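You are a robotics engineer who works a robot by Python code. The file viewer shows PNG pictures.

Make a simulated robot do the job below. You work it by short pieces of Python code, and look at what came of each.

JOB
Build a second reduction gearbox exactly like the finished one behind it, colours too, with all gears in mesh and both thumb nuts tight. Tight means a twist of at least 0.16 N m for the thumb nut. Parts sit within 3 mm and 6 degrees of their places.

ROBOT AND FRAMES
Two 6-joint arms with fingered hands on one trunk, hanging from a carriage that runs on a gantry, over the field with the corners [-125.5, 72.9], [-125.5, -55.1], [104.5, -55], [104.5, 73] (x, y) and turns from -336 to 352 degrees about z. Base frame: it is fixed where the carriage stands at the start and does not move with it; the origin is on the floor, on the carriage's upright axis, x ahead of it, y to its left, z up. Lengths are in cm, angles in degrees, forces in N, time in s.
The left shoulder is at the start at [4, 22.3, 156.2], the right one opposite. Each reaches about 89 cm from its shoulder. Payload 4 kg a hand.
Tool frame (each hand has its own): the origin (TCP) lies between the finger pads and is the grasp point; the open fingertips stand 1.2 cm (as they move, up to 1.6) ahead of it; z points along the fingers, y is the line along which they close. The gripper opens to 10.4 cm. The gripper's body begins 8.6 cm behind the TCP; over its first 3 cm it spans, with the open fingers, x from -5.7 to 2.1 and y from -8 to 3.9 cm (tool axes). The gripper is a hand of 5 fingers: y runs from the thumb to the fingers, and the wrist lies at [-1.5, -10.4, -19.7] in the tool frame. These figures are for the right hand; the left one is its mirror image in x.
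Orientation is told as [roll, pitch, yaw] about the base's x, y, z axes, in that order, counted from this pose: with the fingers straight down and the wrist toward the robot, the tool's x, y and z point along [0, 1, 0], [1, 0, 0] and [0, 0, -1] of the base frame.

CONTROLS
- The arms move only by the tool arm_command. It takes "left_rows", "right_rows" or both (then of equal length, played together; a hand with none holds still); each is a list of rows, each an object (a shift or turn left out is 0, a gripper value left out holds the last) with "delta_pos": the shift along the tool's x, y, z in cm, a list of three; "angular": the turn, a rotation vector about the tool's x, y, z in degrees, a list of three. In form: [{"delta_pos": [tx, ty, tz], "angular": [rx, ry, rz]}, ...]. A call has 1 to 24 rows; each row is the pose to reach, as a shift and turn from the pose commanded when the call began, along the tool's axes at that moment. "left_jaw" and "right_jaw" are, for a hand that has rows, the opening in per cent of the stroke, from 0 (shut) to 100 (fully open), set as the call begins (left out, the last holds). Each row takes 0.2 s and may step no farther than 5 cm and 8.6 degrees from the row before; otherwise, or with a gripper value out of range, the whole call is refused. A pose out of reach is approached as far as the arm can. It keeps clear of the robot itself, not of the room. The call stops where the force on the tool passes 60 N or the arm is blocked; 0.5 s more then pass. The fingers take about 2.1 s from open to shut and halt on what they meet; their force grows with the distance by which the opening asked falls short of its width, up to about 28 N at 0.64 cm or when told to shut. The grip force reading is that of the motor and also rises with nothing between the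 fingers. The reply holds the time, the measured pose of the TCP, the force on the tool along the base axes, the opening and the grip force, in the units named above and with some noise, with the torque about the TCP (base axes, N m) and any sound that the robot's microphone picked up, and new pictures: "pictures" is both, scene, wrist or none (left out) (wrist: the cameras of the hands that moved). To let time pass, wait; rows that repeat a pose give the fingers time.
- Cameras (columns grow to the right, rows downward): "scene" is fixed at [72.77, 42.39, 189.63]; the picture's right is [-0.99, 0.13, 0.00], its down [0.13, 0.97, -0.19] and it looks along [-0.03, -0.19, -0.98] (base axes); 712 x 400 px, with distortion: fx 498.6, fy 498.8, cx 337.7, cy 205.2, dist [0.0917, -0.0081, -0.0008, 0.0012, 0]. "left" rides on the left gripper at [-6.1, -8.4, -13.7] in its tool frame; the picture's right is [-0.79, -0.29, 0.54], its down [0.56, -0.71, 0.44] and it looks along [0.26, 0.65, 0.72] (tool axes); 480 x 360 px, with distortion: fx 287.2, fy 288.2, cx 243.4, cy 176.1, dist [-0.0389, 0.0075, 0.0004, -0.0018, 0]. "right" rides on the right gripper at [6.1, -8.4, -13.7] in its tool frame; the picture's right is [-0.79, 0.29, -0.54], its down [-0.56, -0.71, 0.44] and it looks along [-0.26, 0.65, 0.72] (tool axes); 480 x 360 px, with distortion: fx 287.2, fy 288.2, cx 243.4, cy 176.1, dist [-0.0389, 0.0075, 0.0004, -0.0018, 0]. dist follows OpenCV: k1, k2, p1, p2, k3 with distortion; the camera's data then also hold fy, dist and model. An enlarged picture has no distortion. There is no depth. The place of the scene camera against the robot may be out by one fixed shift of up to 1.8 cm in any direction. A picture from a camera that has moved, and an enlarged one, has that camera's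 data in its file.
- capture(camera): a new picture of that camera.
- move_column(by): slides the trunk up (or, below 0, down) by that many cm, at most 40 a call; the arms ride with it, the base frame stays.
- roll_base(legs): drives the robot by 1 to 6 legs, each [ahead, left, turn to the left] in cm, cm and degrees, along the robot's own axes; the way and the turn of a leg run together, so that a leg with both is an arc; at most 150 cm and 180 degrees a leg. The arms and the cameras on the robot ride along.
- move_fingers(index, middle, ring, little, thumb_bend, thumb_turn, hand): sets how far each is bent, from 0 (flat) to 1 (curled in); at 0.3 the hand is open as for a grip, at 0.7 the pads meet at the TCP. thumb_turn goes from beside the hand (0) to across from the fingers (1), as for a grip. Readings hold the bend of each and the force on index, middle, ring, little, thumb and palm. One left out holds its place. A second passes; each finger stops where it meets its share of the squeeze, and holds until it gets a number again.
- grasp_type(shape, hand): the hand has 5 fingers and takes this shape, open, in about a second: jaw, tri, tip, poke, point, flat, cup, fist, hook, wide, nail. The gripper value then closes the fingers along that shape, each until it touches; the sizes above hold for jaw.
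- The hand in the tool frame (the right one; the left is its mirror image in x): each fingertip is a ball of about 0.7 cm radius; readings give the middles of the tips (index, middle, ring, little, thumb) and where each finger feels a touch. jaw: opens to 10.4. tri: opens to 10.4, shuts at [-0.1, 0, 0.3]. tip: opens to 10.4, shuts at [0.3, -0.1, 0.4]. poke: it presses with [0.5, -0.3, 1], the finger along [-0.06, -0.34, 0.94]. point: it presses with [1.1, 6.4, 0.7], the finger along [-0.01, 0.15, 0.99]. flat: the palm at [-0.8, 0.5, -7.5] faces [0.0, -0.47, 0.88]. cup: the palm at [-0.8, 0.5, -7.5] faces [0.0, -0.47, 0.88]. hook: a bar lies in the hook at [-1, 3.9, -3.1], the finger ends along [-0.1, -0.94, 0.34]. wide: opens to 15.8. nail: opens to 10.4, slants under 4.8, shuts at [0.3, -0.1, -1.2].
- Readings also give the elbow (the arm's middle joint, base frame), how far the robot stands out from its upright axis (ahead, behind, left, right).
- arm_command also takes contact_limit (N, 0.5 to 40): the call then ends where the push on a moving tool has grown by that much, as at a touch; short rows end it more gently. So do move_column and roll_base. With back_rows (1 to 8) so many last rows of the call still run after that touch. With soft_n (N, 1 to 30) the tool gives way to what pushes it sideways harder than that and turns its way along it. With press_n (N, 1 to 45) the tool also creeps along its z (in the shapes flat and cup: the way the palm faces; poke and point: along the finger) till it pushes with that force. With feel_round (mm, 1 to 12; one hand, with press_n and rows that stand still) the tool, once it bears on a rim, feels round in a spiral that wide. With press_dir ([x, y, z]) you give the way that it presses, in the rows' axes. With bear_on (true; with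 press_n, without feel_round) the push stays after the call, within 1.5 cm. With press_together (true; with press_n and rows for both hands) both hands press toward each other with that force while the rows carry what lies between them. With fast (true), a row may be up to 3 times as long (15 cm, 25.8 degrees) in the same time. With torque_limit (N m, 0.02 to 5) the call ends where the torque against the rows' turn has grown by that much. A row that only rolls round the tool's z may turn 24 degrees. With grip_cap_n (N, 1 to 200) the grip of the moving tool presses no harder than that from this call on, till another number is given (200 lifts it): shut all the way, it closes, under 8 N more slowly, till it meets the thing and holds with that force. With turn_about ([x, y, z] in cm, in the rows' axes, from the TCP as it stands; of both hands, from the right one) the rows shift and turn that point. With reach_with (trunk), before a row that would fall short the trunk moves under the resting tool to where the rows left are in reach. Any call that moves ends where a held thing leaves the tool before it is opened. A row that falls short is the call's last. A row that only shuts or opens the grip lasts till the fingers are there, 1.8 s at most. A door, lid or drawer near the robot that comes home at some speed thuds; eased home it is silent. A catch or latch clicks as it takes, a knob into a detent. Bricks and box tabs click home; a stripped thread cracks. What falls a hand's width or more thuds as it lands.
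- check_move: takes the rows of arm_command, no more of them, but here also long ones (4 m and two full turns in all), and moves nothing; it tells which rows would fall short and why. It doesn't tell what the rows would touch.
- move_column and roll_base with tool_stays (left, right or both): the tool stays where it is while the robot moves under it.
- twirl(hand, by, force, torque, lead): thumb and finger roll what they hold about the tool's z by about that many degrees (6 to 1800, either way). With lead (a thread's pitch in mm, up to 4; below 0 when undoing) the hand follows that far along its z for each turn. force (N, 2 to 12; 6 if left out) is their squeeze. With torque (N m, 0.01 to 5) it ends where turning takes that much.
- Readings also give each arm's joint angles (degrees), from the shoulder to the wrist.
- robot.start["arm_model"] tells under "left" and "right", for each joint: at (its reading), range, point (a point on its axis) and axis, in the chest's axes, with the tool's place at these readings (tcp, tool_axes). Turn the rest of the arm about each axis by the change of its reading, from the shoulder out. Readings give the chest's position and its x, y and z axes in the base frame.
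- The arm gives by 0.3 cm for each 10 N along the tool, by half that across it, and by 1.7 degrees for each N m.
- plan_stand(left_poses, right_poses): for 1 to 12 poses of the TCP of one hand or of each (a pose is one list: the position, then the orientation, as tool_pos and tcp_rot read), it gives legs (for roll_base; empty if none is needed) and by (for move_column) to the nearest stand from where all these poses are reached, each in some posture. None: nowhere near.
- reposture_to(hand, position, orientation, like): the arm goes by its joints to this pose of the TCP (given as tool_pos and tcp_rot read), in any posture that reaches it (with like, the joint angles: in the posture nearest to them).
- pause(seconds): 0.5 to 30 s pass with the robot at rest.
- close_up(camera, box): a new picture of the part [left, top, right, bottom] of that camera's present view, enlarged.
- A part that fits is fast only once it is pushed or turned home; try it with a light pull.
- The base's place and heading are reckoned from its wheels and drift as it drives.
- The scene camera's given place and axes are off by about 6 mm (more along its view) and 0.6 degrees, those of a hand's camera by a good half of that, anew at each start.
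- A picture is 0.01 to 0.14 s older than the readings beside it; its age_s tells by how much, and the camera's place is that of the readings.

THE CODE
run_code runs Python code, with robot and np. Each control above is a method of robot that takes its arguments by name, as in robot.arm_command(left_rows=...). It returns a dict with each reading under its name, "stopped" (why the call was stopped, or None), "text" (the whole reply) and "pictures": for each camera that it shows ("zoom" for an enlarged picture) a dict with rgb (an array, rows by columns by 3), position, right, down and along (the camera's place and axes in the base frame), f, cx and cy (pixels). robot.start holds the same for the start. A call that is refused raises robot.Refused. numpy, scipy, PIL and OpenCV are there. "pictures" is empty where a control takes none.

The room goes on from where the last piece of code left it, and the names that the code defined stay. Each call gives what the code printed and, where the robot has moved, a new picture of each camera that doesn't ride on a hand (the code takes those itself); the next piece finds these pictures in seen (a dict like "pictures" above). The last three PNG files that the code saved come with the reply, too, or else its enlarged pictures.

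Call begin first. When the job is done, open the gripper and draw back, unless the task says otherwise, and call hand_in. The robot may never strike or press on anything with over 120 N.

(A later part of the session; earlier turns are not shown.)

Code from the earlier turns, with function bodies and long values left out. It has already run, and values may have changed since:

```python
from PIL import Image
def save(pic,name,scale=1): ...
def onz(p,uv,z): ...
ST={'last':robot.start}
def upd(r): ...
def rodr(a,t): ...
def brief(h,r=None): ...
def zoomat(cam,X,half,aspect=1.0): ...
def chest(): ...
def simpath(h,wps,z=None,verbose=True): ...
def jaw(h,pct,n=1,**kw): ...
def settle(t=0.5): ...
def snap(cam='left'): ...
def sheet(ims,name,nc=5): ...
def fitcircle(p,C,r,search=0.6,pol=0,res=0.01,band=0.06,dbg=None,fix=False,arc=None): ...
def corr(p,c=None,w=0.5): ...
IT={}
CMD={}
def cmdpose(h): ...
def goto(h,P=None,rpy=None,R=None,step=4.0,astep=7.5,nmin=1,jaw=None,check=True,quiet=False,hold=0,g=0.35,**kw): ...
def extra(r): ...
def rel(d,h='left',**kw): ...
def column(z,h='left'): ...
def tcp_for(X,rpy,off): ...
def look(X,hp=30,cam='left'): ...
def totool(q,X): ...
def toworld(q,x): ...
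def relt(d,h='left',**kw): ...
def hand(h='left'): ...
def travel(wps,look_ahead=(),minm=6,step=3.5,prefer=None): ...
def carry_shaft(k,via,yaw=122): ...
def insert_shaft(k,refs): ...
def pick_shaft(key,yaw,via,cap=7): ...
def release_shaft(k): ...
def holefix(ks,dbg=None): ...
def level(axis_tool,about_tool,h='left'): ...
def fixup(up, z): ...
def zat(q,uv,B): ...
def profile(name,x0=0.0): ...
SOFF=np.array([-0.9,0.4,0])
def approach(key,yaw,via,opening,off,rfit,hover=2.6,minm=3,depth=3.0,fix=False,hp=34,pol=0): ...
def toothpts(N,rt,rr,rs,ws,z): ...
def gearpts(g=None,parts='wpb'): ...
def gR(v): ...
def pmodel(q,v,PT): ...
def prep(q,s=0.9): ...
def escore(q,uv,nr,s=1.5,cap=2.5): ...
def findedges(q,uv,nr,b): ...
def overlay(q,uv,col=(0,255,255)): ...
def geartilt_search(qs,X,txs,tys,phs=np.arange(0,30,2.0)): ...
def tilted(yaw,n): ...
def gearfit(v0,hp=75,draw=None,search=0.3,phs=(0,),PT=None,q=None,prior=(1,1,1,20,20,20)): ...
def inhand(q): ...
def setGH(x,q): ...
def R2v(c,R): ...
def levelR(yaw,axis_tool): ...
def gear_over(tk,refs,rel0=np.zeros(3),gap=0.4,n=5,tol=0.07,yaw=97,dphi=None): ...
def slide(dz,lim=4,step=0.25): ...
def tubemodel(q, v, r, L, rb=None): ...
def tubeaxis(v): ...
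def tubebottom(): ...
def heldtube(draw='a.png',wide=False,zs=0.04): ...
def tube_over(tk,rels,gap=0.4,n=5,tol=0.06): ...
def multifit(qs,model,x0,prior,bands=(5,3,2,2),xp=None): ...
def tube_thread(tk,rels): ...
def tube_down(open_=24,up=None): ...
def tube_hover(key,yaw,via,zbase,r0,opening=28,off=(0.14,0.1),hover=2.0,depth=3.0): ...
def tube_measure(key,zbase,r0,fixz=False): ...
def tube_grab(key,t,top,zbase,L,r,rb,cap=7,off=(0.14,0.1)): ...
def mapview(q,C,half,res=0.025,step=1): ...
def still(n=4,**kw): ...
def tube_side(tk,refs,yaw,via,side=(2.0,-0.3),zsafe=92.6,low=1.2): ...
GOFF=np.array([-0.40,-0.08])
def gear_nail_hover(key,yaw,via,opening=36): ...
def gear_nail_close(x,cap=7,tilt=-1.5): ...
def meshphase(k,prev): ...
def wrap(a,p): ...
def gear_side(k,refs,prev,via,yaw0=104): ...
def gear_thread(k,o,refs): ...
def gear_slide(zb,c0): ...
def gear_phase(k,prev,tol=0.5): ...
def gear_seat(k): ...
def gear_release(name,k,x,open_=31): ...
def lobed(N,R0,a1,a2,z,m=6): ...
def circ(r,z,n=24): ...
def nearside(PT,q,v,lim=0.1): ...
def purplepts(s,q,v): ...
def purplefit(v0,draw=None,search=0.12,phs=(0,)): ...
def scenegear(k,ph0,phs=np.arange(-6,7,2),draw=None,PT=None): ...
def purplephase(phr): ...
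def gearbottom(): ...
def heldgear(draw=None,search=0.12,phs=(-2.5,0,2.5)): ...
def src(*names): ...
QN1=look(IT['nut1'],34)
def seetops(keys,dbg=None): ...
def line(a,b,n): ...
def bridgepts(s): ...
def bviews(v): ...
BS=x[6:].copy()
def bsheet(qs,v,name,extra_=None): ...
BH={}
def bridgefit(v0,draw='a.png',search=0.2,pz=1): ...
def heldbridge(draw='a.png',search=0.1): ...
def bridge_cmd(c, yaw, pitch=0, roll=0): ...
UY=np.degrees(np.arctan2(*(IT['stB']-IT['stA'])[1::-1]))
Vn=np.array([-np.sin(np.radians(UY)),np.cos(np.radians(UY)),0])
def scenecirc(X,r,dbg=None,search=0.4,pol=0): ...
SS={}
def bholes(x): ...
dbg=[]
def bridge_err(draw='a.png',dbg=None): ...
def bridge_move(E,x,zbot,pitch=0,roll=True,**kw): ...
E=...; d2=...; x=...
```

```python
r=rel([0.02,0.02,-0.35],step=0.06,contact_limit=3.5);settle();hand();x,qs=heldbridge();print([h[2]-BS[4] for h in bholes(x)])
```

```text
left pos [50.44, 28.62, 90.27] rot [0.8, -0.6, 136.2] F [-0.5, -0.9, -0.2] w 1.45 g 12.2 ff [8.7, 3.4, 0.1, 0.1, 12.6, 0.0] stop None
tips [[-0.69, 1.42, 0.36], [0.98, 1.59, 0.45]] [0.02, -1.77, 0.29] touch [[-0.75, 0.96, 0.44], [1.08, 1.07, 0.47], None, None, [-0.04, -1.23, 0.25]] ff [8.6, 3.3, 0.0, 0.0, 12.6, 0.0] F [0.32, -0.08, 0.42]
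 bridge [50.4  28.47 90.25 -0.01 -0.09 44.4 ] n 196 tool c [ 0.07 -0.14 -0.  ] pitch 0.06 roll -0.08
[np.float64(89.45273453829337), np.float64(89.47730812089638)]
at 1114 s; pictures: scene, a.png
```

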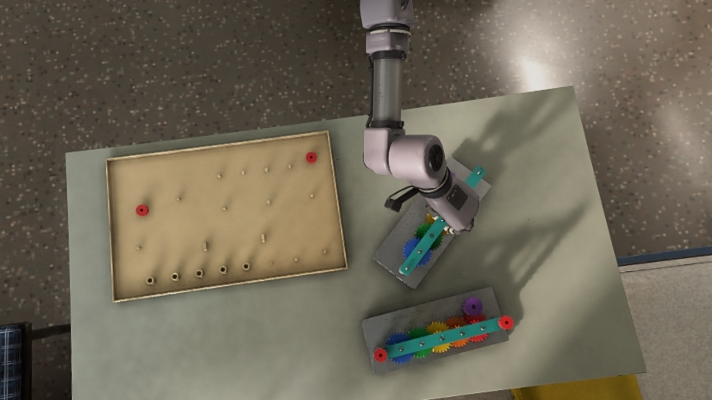

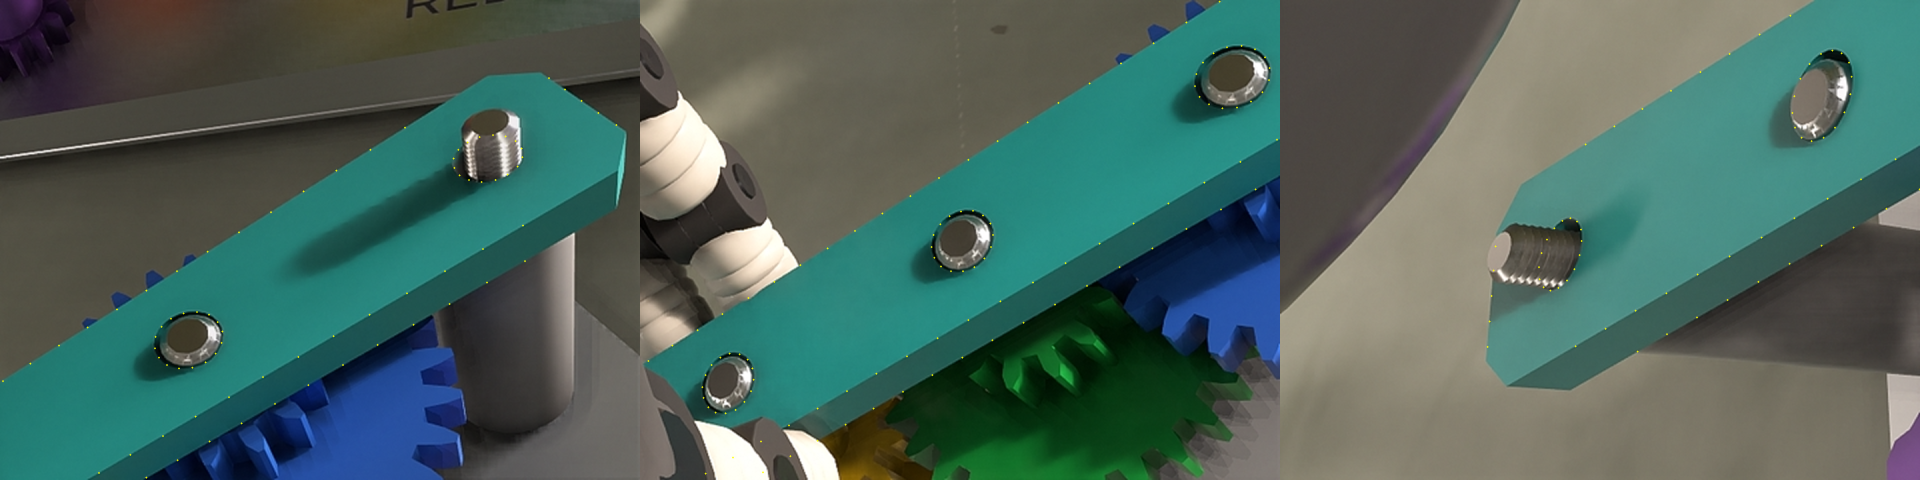

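```python
r=jaw('left',34);extra(r);settle();hand();r=rel([0,0,2.6],step=0.5,contact_limit=4);settle()
xb,n,qs=bridgefit(x,'a.png')
goto('left',[58.0,42.5,94.0],[0,0,120]);settle()
q=look(IT['stB']-[0,0,0.35],14);save(q,'b.png',2);QS=q;save(snap(),'c.png',2)
```

```text
tips [[-0.79, 2.49, 0.46], [1.01, 2.44, 0.4]] [0.06, -2.55, 0.3] touch None ff [0.0, 0.0, 0.0, 0.0, 0.1, 0.0] F [-0.16, 0.03, -0.12]
left pos [50.38, 28.48, 92.7] rot [0.8, -0.6, 136.2] F [-0.3, 0.1, 0.1] w 3.31 g 0.1 ff [0.0, 0.0, 0.1, 0.1, 0.0, 0.1] stop None
 bridge [50.34 28.34 90.21 -0.02 -0.24 44.32] n 236 tool c [ 0.07 -0.14  2.55] pitch 0.15 roll -0.18
left pos [58.02, 42.24, 94.4] rot [-0.1, 0.1, 120.2] F [0.2, -0.2, -0.2] w 3.31 g 0.0 ff [0.0, 0.1, 0.0, 0.0, 0.0, 0.0] stop None
at 1120 s; pictures: scene, a.png, b.png, c.png
```

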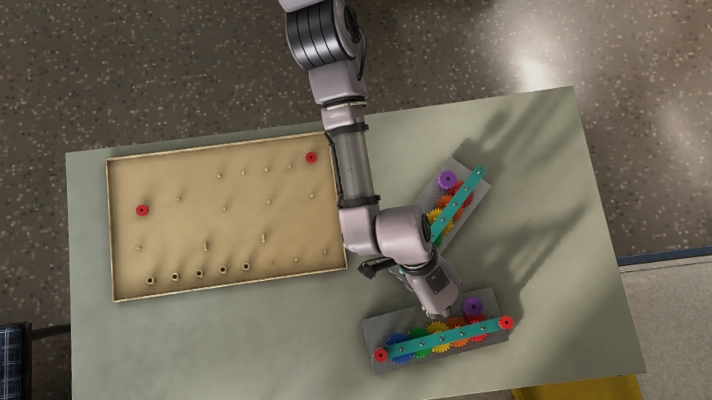

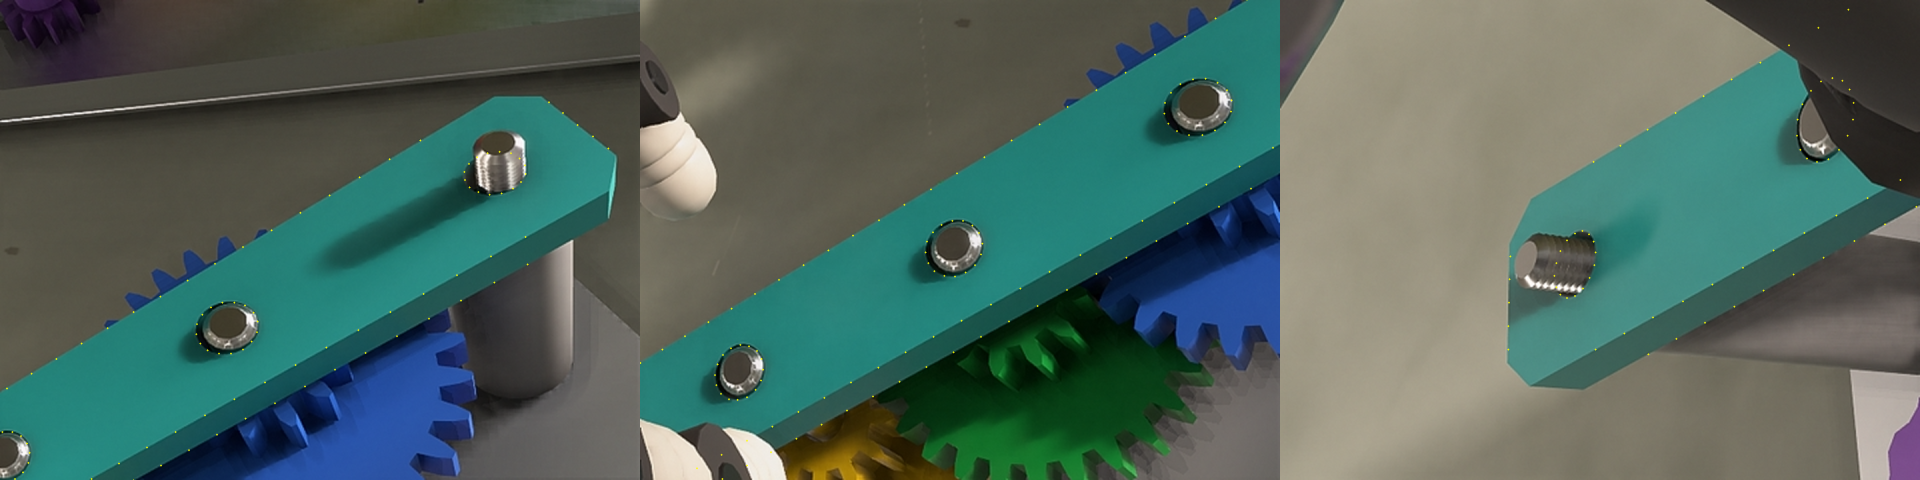

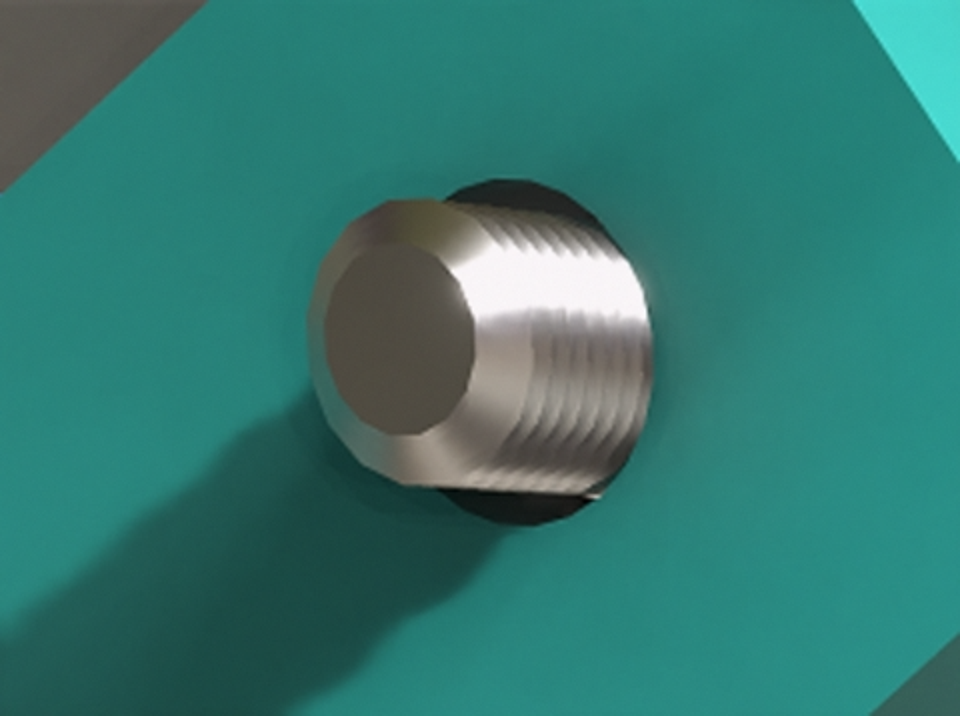

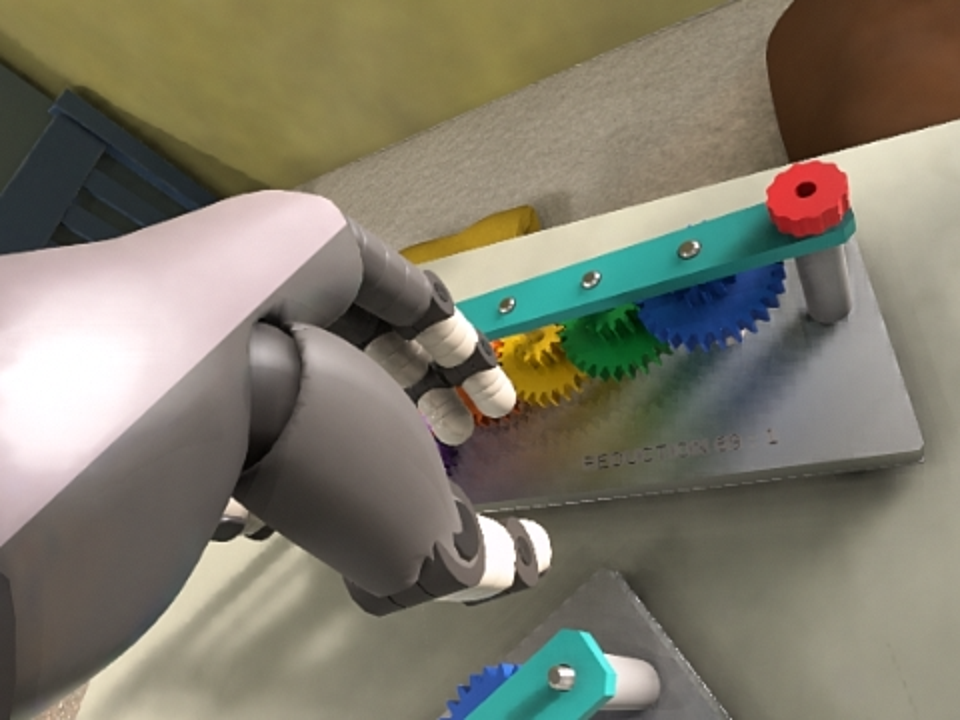

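```python
rel([0,0,2],quiet=True)
travel([([62,30,96],[0,0,110]),([70,14,95],[0,0,95])],[([75.2,9.7,82],[0,0,85])])
upd(robot.grasp_type(shape='nail',hand='left'));jaw('left',36)
rp=[0,0,85];P=tcp_for(IT['nut2'],rp,[GOFF[0],GOFF[1],1.5]);print(GOFF)
travel([(P+[0,0,5],rp),(P,rp)],[(P-[0,0,3.2],rp),(P+[0,0,8],rp)],minm=2);settle()
QN2=look(IT['nut2']-[0,0,0.5],36);save(QN2,'a.png',2);save(snap(),'b.png',2)
print({k:v for k,v in ST['last'].items() if k.startswith('left') and 'torque' in k or 'force' in k})
```

```text
left pos [70.16, 13.81, 95.27] rot [0.3, -0.4, 95.1] F [0.6, 0.4, 0.2] w 3.31 g 0.1 ff [0.1, 0.0, 0.1, 0.0, 0.0, 0.1] stop None
[-0.4  -0.08]
left pos [74.85, 9.61, 85.1] rot [0.0, -0.1, 84.7] F [0.0, 0.8, -0.2] w 3.69 g 0.0 ff [0.0, 0.0, 0.0, 0.0, 0.0, 0.0] stop None
{'left_force': [0.2, 1.0, -0.5], 'left_mean force': [-0.17, 0.31, -0.06], 'left_ft_torque': [0.01, 0.02, -0.02], 'left_grasp_force': 0.1, 'left_finger forces': [0.0, 0.0, 0.0, 0.0, 0.1, 0.0], 'right_force': [0.6, 0.6, 0.2], 'right_mean force': [0.1, 0.28, 0.08], 'right_grasp_force': 0.1, 'right_finger forces': [0.0, 0.0, 0.0, 0.0, 0.0, 0.1]}
at 1129 s; pictures: scene, a.png, b.png
```

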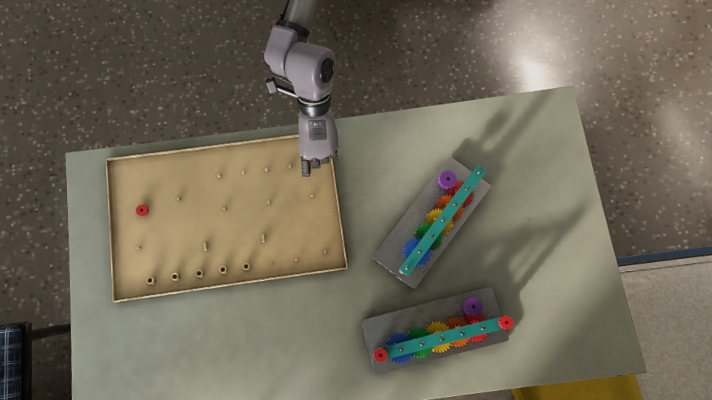

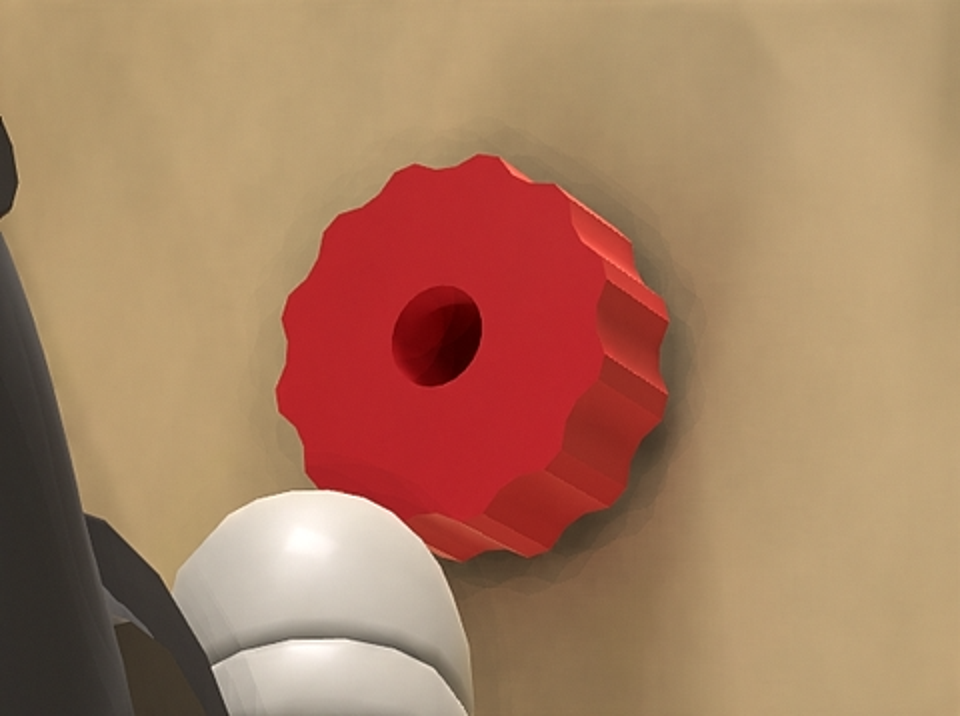

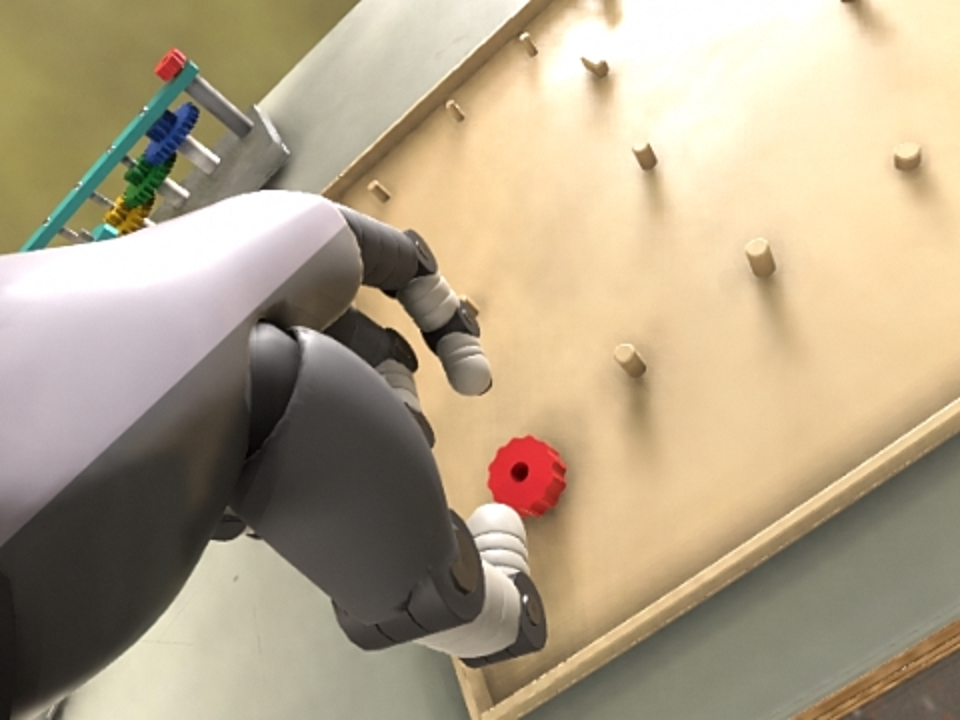

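```python
def nutpts(s,q=None,v=None):
    R0,a1,a2,h,rb=s[:5];A=lobed(12,R0,a1,a2,0);B=lobed(12,R0,a1,a2,-h);Cc=circ(rb,0,24)
    if q is not None:
        d=gR(v).T@(np.array(q['position'])-v[:3]);d=d[:2]/np.linalg.norm(d[:2]);m=(B[0][:,:2]@d)/R0>0.45;B=(B[0][m],B[1][m])
    return np.vstack([A[0],B[0],Cc[0]]),np.vstack([A[1],B[1],Cc[1]])
NS=np.array([1.16,0.04,0.0,0.95,0.33]);res=[]
for q,key in ((QN2,'nut2'),(QN1,'nut1')):
    v0=np.r_[IT[key],0,0,0];c=[]
    for ph in range(0,30,3):
        PT=nutpts(NS,q,v0+[0,0,0,0,0,ph])
        for a in np.arange(-.3,.31,.05):
            for b in np.arange(-.3,.31,.05): c.append((escore(q,*pmodel(q,v0+[a,b,0,0,0,ph],PT)),a,b,ph))
    s_,a,b,ph=max(c);v1=v0+[a,b,0,0,0,ph]
    x,n=multifit([q],lambda q,v:pmodel(q,v[:6],nutpts(v[6:],q,v1)) if False else pmodel(q,v[:6],(lambda P,m:(P[0][m],P[1][m]))(nutpts(v[6:]),np.r_[np.ones(72,bool),(lambda d,B:(B[:,:2]@(d[:2]/np.linalg.norm(d[:2])))/1.16>0.45)(gR(v1).T@(np.array(q['position'])-v1[:3]),lobed(12,1.16,0,0,0)[0]),np.ones(24,bool)])),np.r_[v1,NS],[1,1,0.002,0.002,0.002,20,.3,.1,.1,.4,.1],bands=(9,6,4,3,2,2));print(key,x,n);res.append(x)
Image.fromarray(np.hstack([overlay(q,pmodel(q,x[:6],nutpts(x[6:],q,x[:6]))[0]) for q,x in zip((QN2,QN1),res)])).save('a.png')
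q=corr(snap())
for nm,uv in (('left wall floor',(420,440)),('left wall top',(400,440)),('corner top inner',(487,712)),('near wall top inner',(700,560)),('near wall top outer',(700,582))):
    print(nm,[onz(q,np.array(uv)/2,z).round(2) for z in (82.25,83.5,84,84.5)])
qq=look([71.5,4.5,83.5],40);save(qq,'b.png',2)
z=zoomat('scene',np.array([74,8,83])+SOFF,7,1.3);save(z,'c.png',1)
```

```text
nut2 [75.14  9.69 83.43  0.    0.   14.74  1.2   0.05  0.    0.9   0.33] 117
nut1 [112.59  16.55  83.43   0.     0.     3.75   1.2    0.05   0.     0.91   0.34] 114
left wall floor [array([71.57, 14.37, 82.25]), array([72.22, 13.29, 83.5 ]), array([72.48, 12.86, 84.  ]), array([72.74, 12.43, 84.5 ])]
left wall top [array([70.71, 15.04, 82.25]), array([71.42, 13.92, 83.5 ]), array([71.71, 13.47, 84.  ]), array([71.99, 13.02, 84.5 ])]
corner top inner [array([70.56,  4.5 , 82.25]), array([71.28,  4.17, 83.5 ]), array([71.57,  4.04, 84.  ]), array([71.86,  3.91, 84.5 ])]
near wall top inner [array([78.24,  4.81, 82.25]), array([78.39,  4.45, 83.5 ]), array([78.45,  4.31, 84.  ]), array([78.5 ,  4.17, 84.5 ])]
near wall top outer [array([77.91,  4.34, 82.25]), array([78.08,  4.02, 83.5 ]), array([78.15,  3.9 , 84.  ]), array([78.22,  3.77, 84.5 ])]
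at 1129 s; pictures: a.png, b.png, c.png
```

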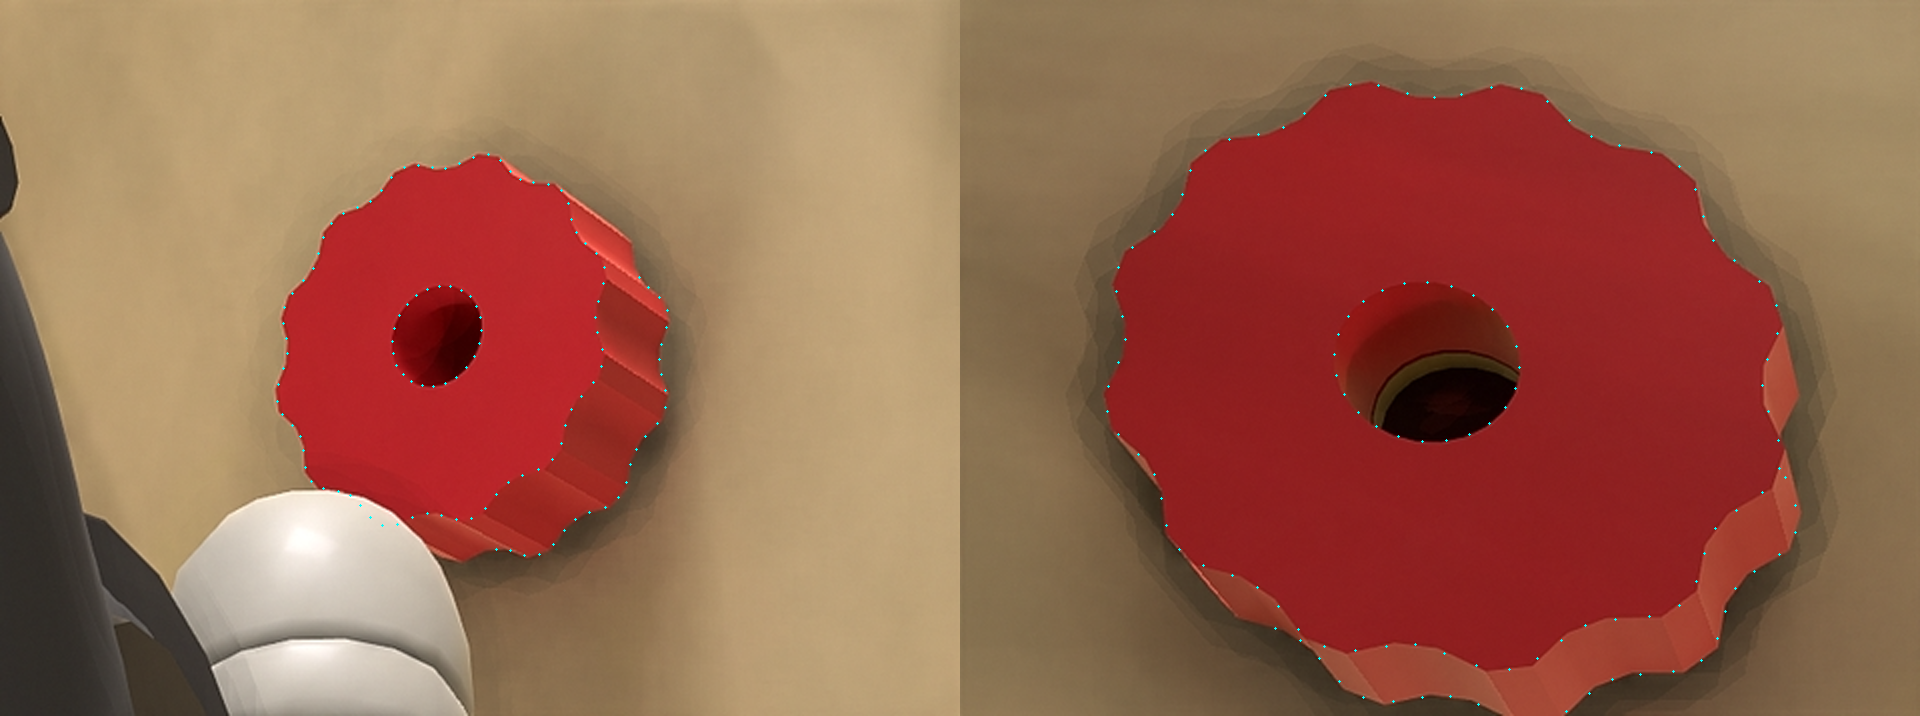

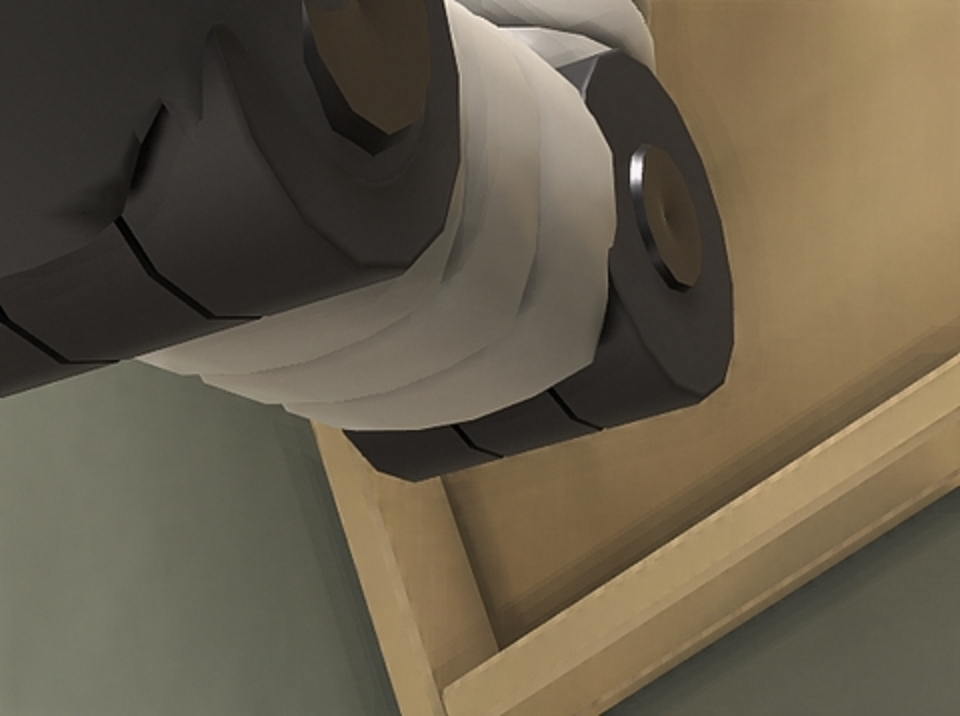

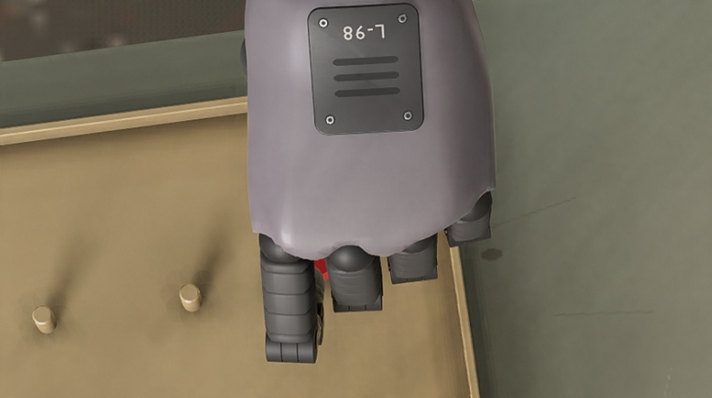

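```python
NS=np.array([1.2,0.05,0.0,0.9,0.335]);NUTH=1.2
for z in (83.4,83.6,83.8,84,84.2): print(z,onz(qq,np.array([470,565])/2,82.25).round(2),onz(qq,np.array([410,590])/2,z).round(2),onz(qq,np.array([700,525])/2,z).round(2))
for yaw in (102,117,132):
    rp=[0,0,yaw];P=tcp_for(IT['nut2'],rp,[GOFF[0],GOFF[1],1.5])
    print(yaw,[(z,round(simpath('left',[(P+[0,0,2],rp),(P,rp),(P-[0,0,3.2],rp),(P+[0,0,8],rp)],z,False))) for z in range(142,164,3)])
for key in ('stA','stB'):
    for zt in (142,146,150):
        out=[]
        for yaw in range(0,200,15):
            st=list(chest());st[3]=zt
            m=simpath('left',[(np.r_[IT[key][:2],95],[0,0,100]),(np.r_[IT[key][:2],90.3],[0,0,100]),(np.r_[IT[key][:2],90.3],[0,0,yaw])],zt,False);out.append((yaw,round(m)))
        print(key,zt,out)
```

```text
83.4 [70.83  5.09 82.25] [71.01  4.82 83.4 ] [73.05  4.21 83.4 ]
83.6 [70.83  5.09 82.25] [71.13  4.75 83.6 ] [73.14  4.16 83.6 ]
83.8 [70.83  5.09 82.25] [71.25  4.69 83.8 ] [73.24  4.11 83.8 ]
84 [70.83  5.09 82.25] [71.37  4.63 84.  ] [73.33  4.05 84.  ]
84.2 [70.83  5.09 82.25] [71.48  4.57 84.2 ] [73.42  4.   84.2 ]
102 [(142, 22), (145, 28), (148, 32), (151, 30), (154, 24), (157, 18), (160, 12), (163, -100)]
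117 [(142, 24), (145, 30), (148, 29), (151, 29), (154, 27), (157, 20), (160, 12), (163, -3)]
132 [(142, 27), (145, 27), (148, 27), (151, 27), (154, 27), (157, 20), (160, 12), (163, -100)]
stA 142 [(0, -100), (15, -100), (30, -100), (45, -100), (60, -100), (75, -100), (90, -100), (105, -100), (120, -100), (135, -100), (150, -100), (165, -100), (180, -100), (195, -100)]
stA 146 [(0, -100), (15, -100), (30, -100), (45, -100), (60, 10), (75, 10), (90, 10), (105, 10), (120, 10), (135, 10), (150, 10), (165, 10), (180, 10), (195, 10)]
stA 150 [(0, -100), (15, -100), (30, -100), (45, -100), (60, -100), (75, 16), (90, 16), (105, 16), (120, 16), (135, 16), (150, 16), (165, 16), (180, 16), (195, 16)]
stB 142 [(0, -100), (15, -100), (30, -100), (45, -100), (60, 30), (75, 37), (90, 37), (105, 37), (120, 37), (135, 37), (150, 31), (165, 18), (180, -100), (195, -100)]
stB 146 [(0, -100), (15, -100), (30, -100), (45, -100), (60, -100), (75, 27), (90, 33), (105, 34), (120, 31), (135, 25), (150, 15), (165, -100), (180, -100), (195, -100)]
stB 150 [(0, -100), (15, -100), (30, -100), (45, -100), (60, -100), (75, -100), (90, 12), (105, 15), (120, 11), (135, -4), (150, -100), (165, -100), (180, -100), (195, -100)]
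at 1129 s; pictures: none, as the robot has not moved
```

```python
NH={}
def nutfit(v0,draw='a.png',search=0.18,phs=(0,),hp=38,prior=(1,1,1,20,20,20),q=None):
    v0=np.array(v0,float);q=q or look(v0[:3]-gR(v0)[:,2]*0.5,hp);c=[];g=np.arange(-search,search+.001,0.06)
    for ph in phs:
        v=v0+[0,0,0,0,0,ph];PT=nutpts(NS,q,v);uv,nr=pmodel(q,v,PT);Jx=(pmodel(q,v+[.1,0,0,0,0,0],PT)[0]-uv)/.1;Jy=(pmodel(q,v+[0,.1,0,0,0,0],PT)[0]-uv)/.1
        c+=[(escore(q,uv+a*Jx+b*Jy,nr),a,b,ph) for a in g for b in g]
    c.sort(reverse=True);rs=[];sn=[]
    for s_,a,b,ph in c:
        if any(abs(a-a2)<0.1 and abs(b-b2)<0.1 and abs(ph-p2)<3.1 for a2,b2,p2 in sn): continue
        sn.append((a,b,ph));v=v0+[a,b,0,0,0,ph];PT=nutpts(NS,q,v);rs.append(multifit([q],lambda q,v:pmodel(q,v,PT),v,prior,bands=(10,7,5,3,2,2)))
        if len(rs)>=4: break
    x,n=max(rs,key=lambda a:a[1])
    if draw: Image.fromarray(overlay(q,pmodel(q,x,nutpts(NS,q,x))[0])).save(draw)
    print(' nut',x,'n',n,'tool c',totool(q,x[:3]),'axis',q['Rt'].T@-gR(x)[:,2]);return x,n,q
def setNH(x,q): NH['c']=totool(q,x[:3]);NH['R']=q['Rt'].T@gR(x)
def heldnut(draw='a.png',search=0.12,phs=(-3,0,3),lim=55):
    q0=corr(snap());x,n,q=nutfit(R2v(toworld(q0,NH['c']),q0['Rt']@NH['R']),draw,search,phs)
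    if n<lim: raise RuntimeError('poor nut fit')
    setNH(x,q);return x,q
def nutbottom(): return NH['c']-NH['R'][:,2]*NUTH
def nut_hover(key,yaw,via,ph,opening=34,minm=2):
    rp=[0,0,yaw];X=IT[key];P=tcp_for(X,rp,[GOFF[0],GOFF[1],0.8]);jaw('left',opening)
    travel(via+[(P+[0,0,1.5],rp),(P,rp)],[(P-[0,0,2.6],rp),(P+[0,0,6],rp)],minm=minm)
    x=np.r_[X,0,0,ph]
    for zt in (None,-1.25):
        if zt is not None: relt([0,0,t[2]-zt],step=0.5,contact_limit=3,quiet=True)
        for i in range(3):
            settle();x,n,q=nutfit(x,search=0.36 if zt is None and i==0 else 0.24,prior=(1,1,1,0.002,0.002,20))
            if n<60: raise RuntimeError('nut not found')
            t=totool(q,x[:3]);e=t[:2]-GOFF
            if np.linalg.norm(e)<(0.2 if zt is None else 0.1) or i==2: break
            relt([e[0],e[1],0],quiet=True)
    r=still(5,press_n=3);hand();x,n,q=nutfit(x);return x
x=nut_hover('nut2',102,[],14.74);save(snap(),'b.png',2)
```

```text
left pos [74.83, 9.66, 84.33] rot [-0.3, -0.1, 101.8] F [0.4, 0.4, -0.6] w 3.64 g 0.1 ff [0.1, 0.1, 0.0, 0.0, 0.0, 0.0] stop None
 nut [75.26  9.75 83.43  0.    0.   14.64] n 111 tool c [-0.43  0.    0.9 ] axis [ 0. -0.  1.]
 nut [75.12  9.69 83.47  0.    0.   14.62] n 109 tool c [-0.25 -0.07 -1.36] axis [ 0. -0.  1.]
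 nut [75.25  9.74 83.49  0.    0.   14.65] n 118 tool c [-0.48 -0.07 -1.35] axis [ 0. -0.  1.]
tips [[-0.83, 2.43, -1.24], [0.94, -0.4, -4.66]] [0.01, -2.54, -1.42] touch [[-1.17, 2.04, -0.5], None, None, None, [0.44, -5.36, -1.54]] ff [1.2, 0.0, 0.0, 0.0, 1.9, 0.1] F [0.21, 0.87, 1.42]
 nut [75.18  9.64 83.45 -0.01  0.05 14.69] n 118 tool c [-0.44 -0.18 -1.5 ] axis [ 0.01 -0.    1.  ]
at 1136 s; pictures: scene, a.png, b.png
```

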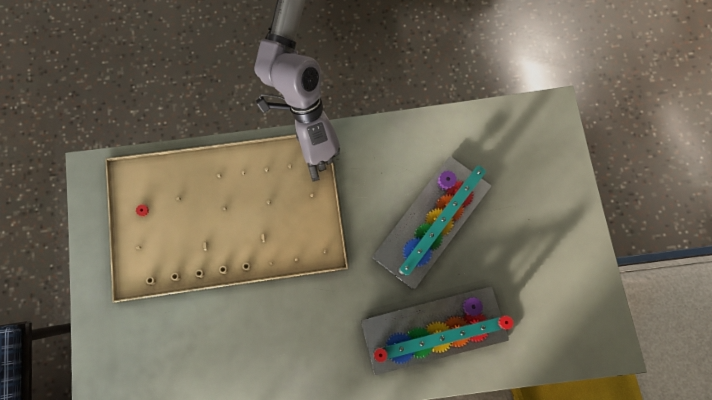

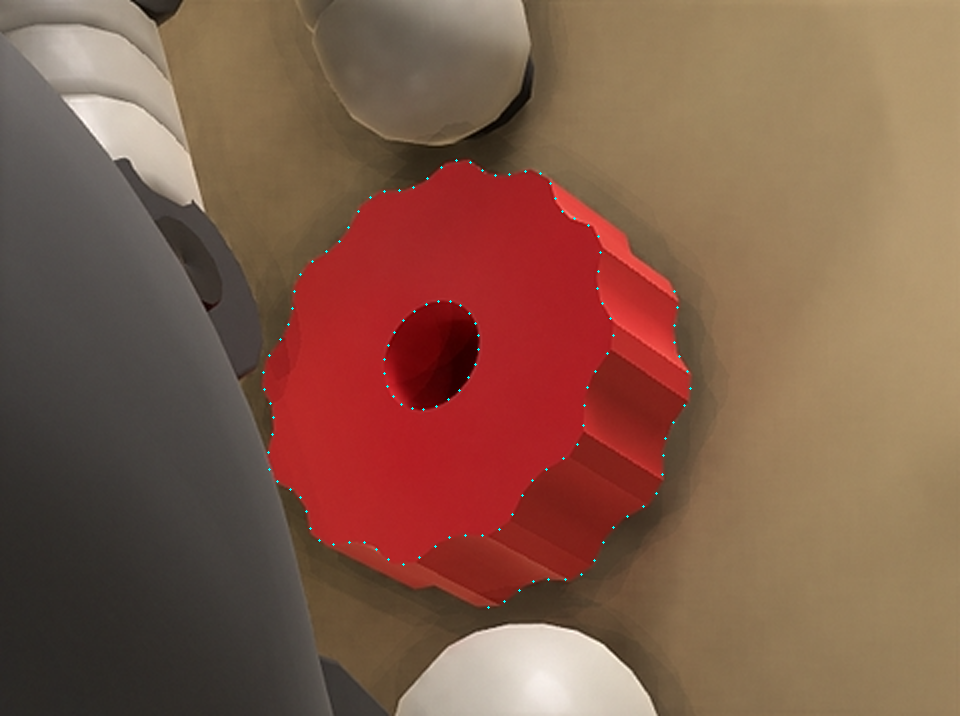

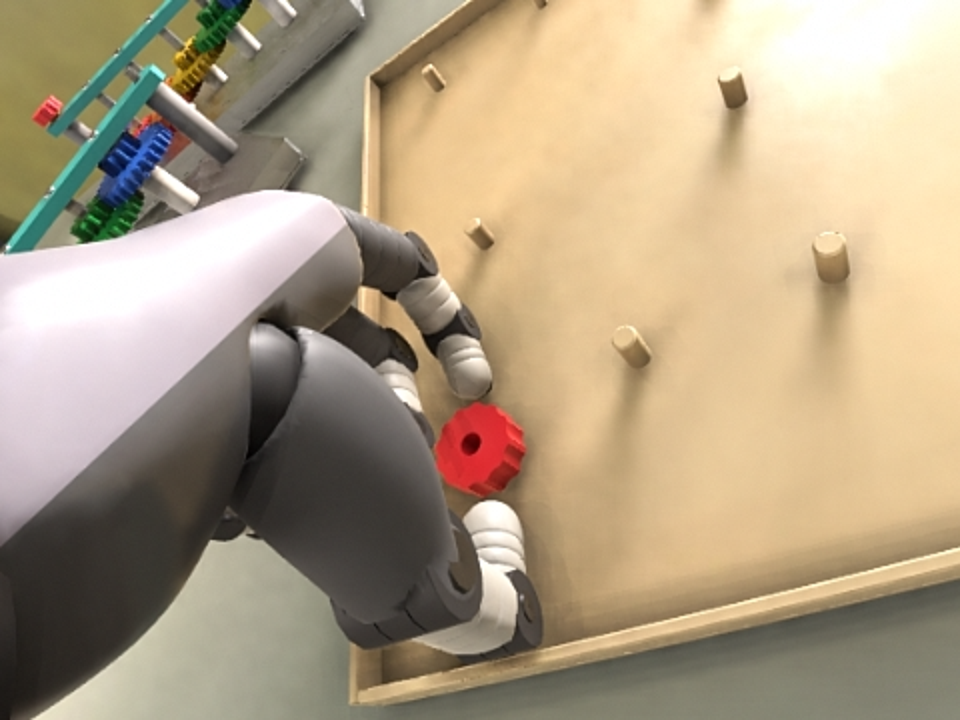

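```python
rel([0,0.1,3.0],step=0.7,quiet=True);IT['nut2']=np.array([75.2,9.69,83.45])
x=nut_hover('nut2',132,[],14.7);save(snap(),'b.png',2)
```

```text
left pos [74.86, 9.48, 84.25] rot [0.3, -0.3, 132.1] F [0.2, 0.5, -1.0] w 3.6 g 0.0 ff [0.1, 0.0, 0.1, 0.0, 0.0, 0.0] stop None
 nut [75.13  9.71 83.57  0.    0.   14.64] n 115 tool c [-0.31  0.05  0.68] axis [-0.01 -0.    1.  ]
 nut [75.22  9.74 83.51  0.    0.   14.64] n 121 tool c [-0.4  -0.02 -1.22] axis [-0.01 -0.    1.  ]
tips [[-0.83, 2.43, -1.24], [0.94, -0.4, -4.66]] [-0.06, -2.6, -1.23] touch [[-1.24, 1.91, -0.46], None, None, None, [-0.52, -2.13, -0.41]] ff [2.3, 0.0, 0.0, 0.1, 1.5, 0.0] F [-0.31, -0.15, 1.22]
 nut [75.15  9.7  83.44  0.08  0.01 14.68] n 110 tool c [-0.37 -0.03 -1.55] axis [-0. -0.  1.]
at 1143 s; pictures: scene, a.png, b.png
```

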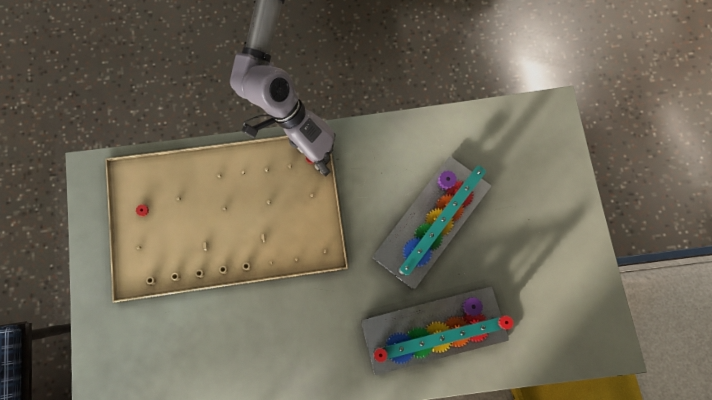

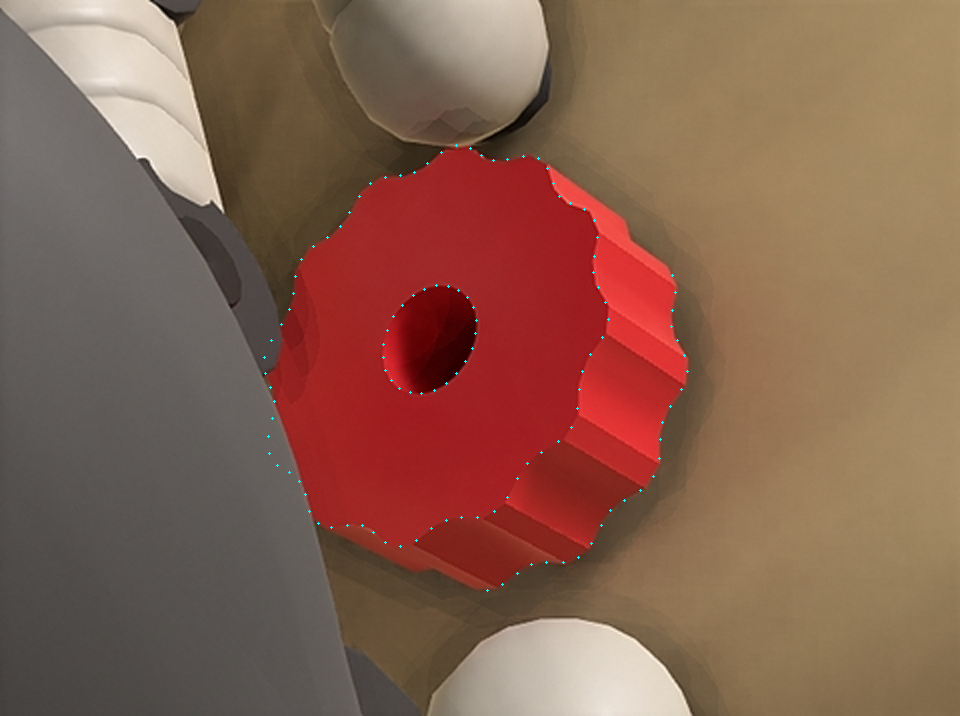

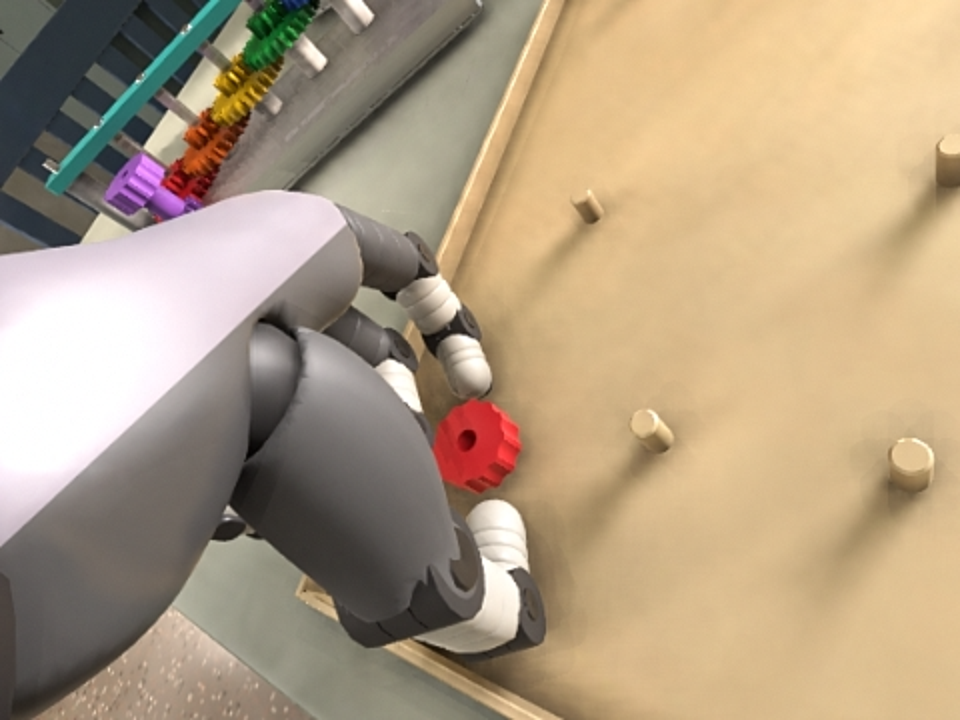

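```python
def nut_close(x,cap=7):
    r=upd(robot.arm_command(left_rows=[dict(delta_pos=[0,0,0],angular=[-1.0,0,0])]*3,press_n=3));CMD['left']=None;hand()
    still(8,press_n=3,left_jaw=0,grip_cap_n=cap);settle(1);hand();brief('left')
    x,n,q=nutfit(x,draw='b.png',search=0.18,phs=(-9,-6,-3,0,3,6,9));setNH(x,q)
    rel([0,0,0.6],step=0.3);settle(2);hand();return heldnut('a.png')
x,q=nut_close(x)
```

```text
tips [[-0.83, 2.43, -1.24], [0.94, -0.4, -4.66]] [-0.03, -2.56, -1.24] touch [[-1.22, 1.96, -0.52], None, None, None, [-0.37, -2.19, -0.48]] ff [0.8, 0.1, 0.1, 0.1, 2.1, 0.1] F [0.35, -0.19, 2.67]
tips [[-0.71, 1.38, -1.21], [0.9, -0.33, -5.84]] [0.06, -1.91, -1.44] touch [[-0.56, 0.99, -1.19], None, None, None, [-0.18, -1.47, -1.06]] ff [6.8, 0.0, 0.0, 0.0, 9.1, 0.1] F [0.41, -0.94, 3.43]
left pos [74.91, 9.54, 81.77] rot [0.1, -1.0, 132.1] F [0.41, -0.94, 3.43] w 1.97 g 6.8 ff [6.8, 0.0, 0.0, 0.0, 9.1, 0.1] stop None
 nut [75.37  9.51 83.43 -0.56 -0.08 14.93] n 101 tool c [-0.34 -0.26 -1.65] axis [ 0.   -0.03  1.  ]
left pos [75.05, 9.33, 82.25] rot [0.1, -1.0, 132.1] F [-0.2, 0.3, -0.3] w 1.94 g 6.9 ff [5.8, 0.1, 0.1, 0.0, 5.8, 0.0] stop None
tips [[-0.71, 1.38, -1.21], [0.9, -0.33, -5.84]] [0.0, -2.1, -1.43] touch [[-0.57, 0.95, -1.19], None, None, None, [-0.21, -1.4, -1.28]] ff [5.8, 0.0, 0.0, 0.0, 5.8, 0.0] F [0.05, 0.05, 0.1]
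 nut [75.41  9.42 83.87  0.42  0.26 14.47] n 103 tool c [-0.32 -0.25 -1.59] axis [-0.   -0.01  1.  ]
at 1150 s; pictures: scene, b.png, a.png
```

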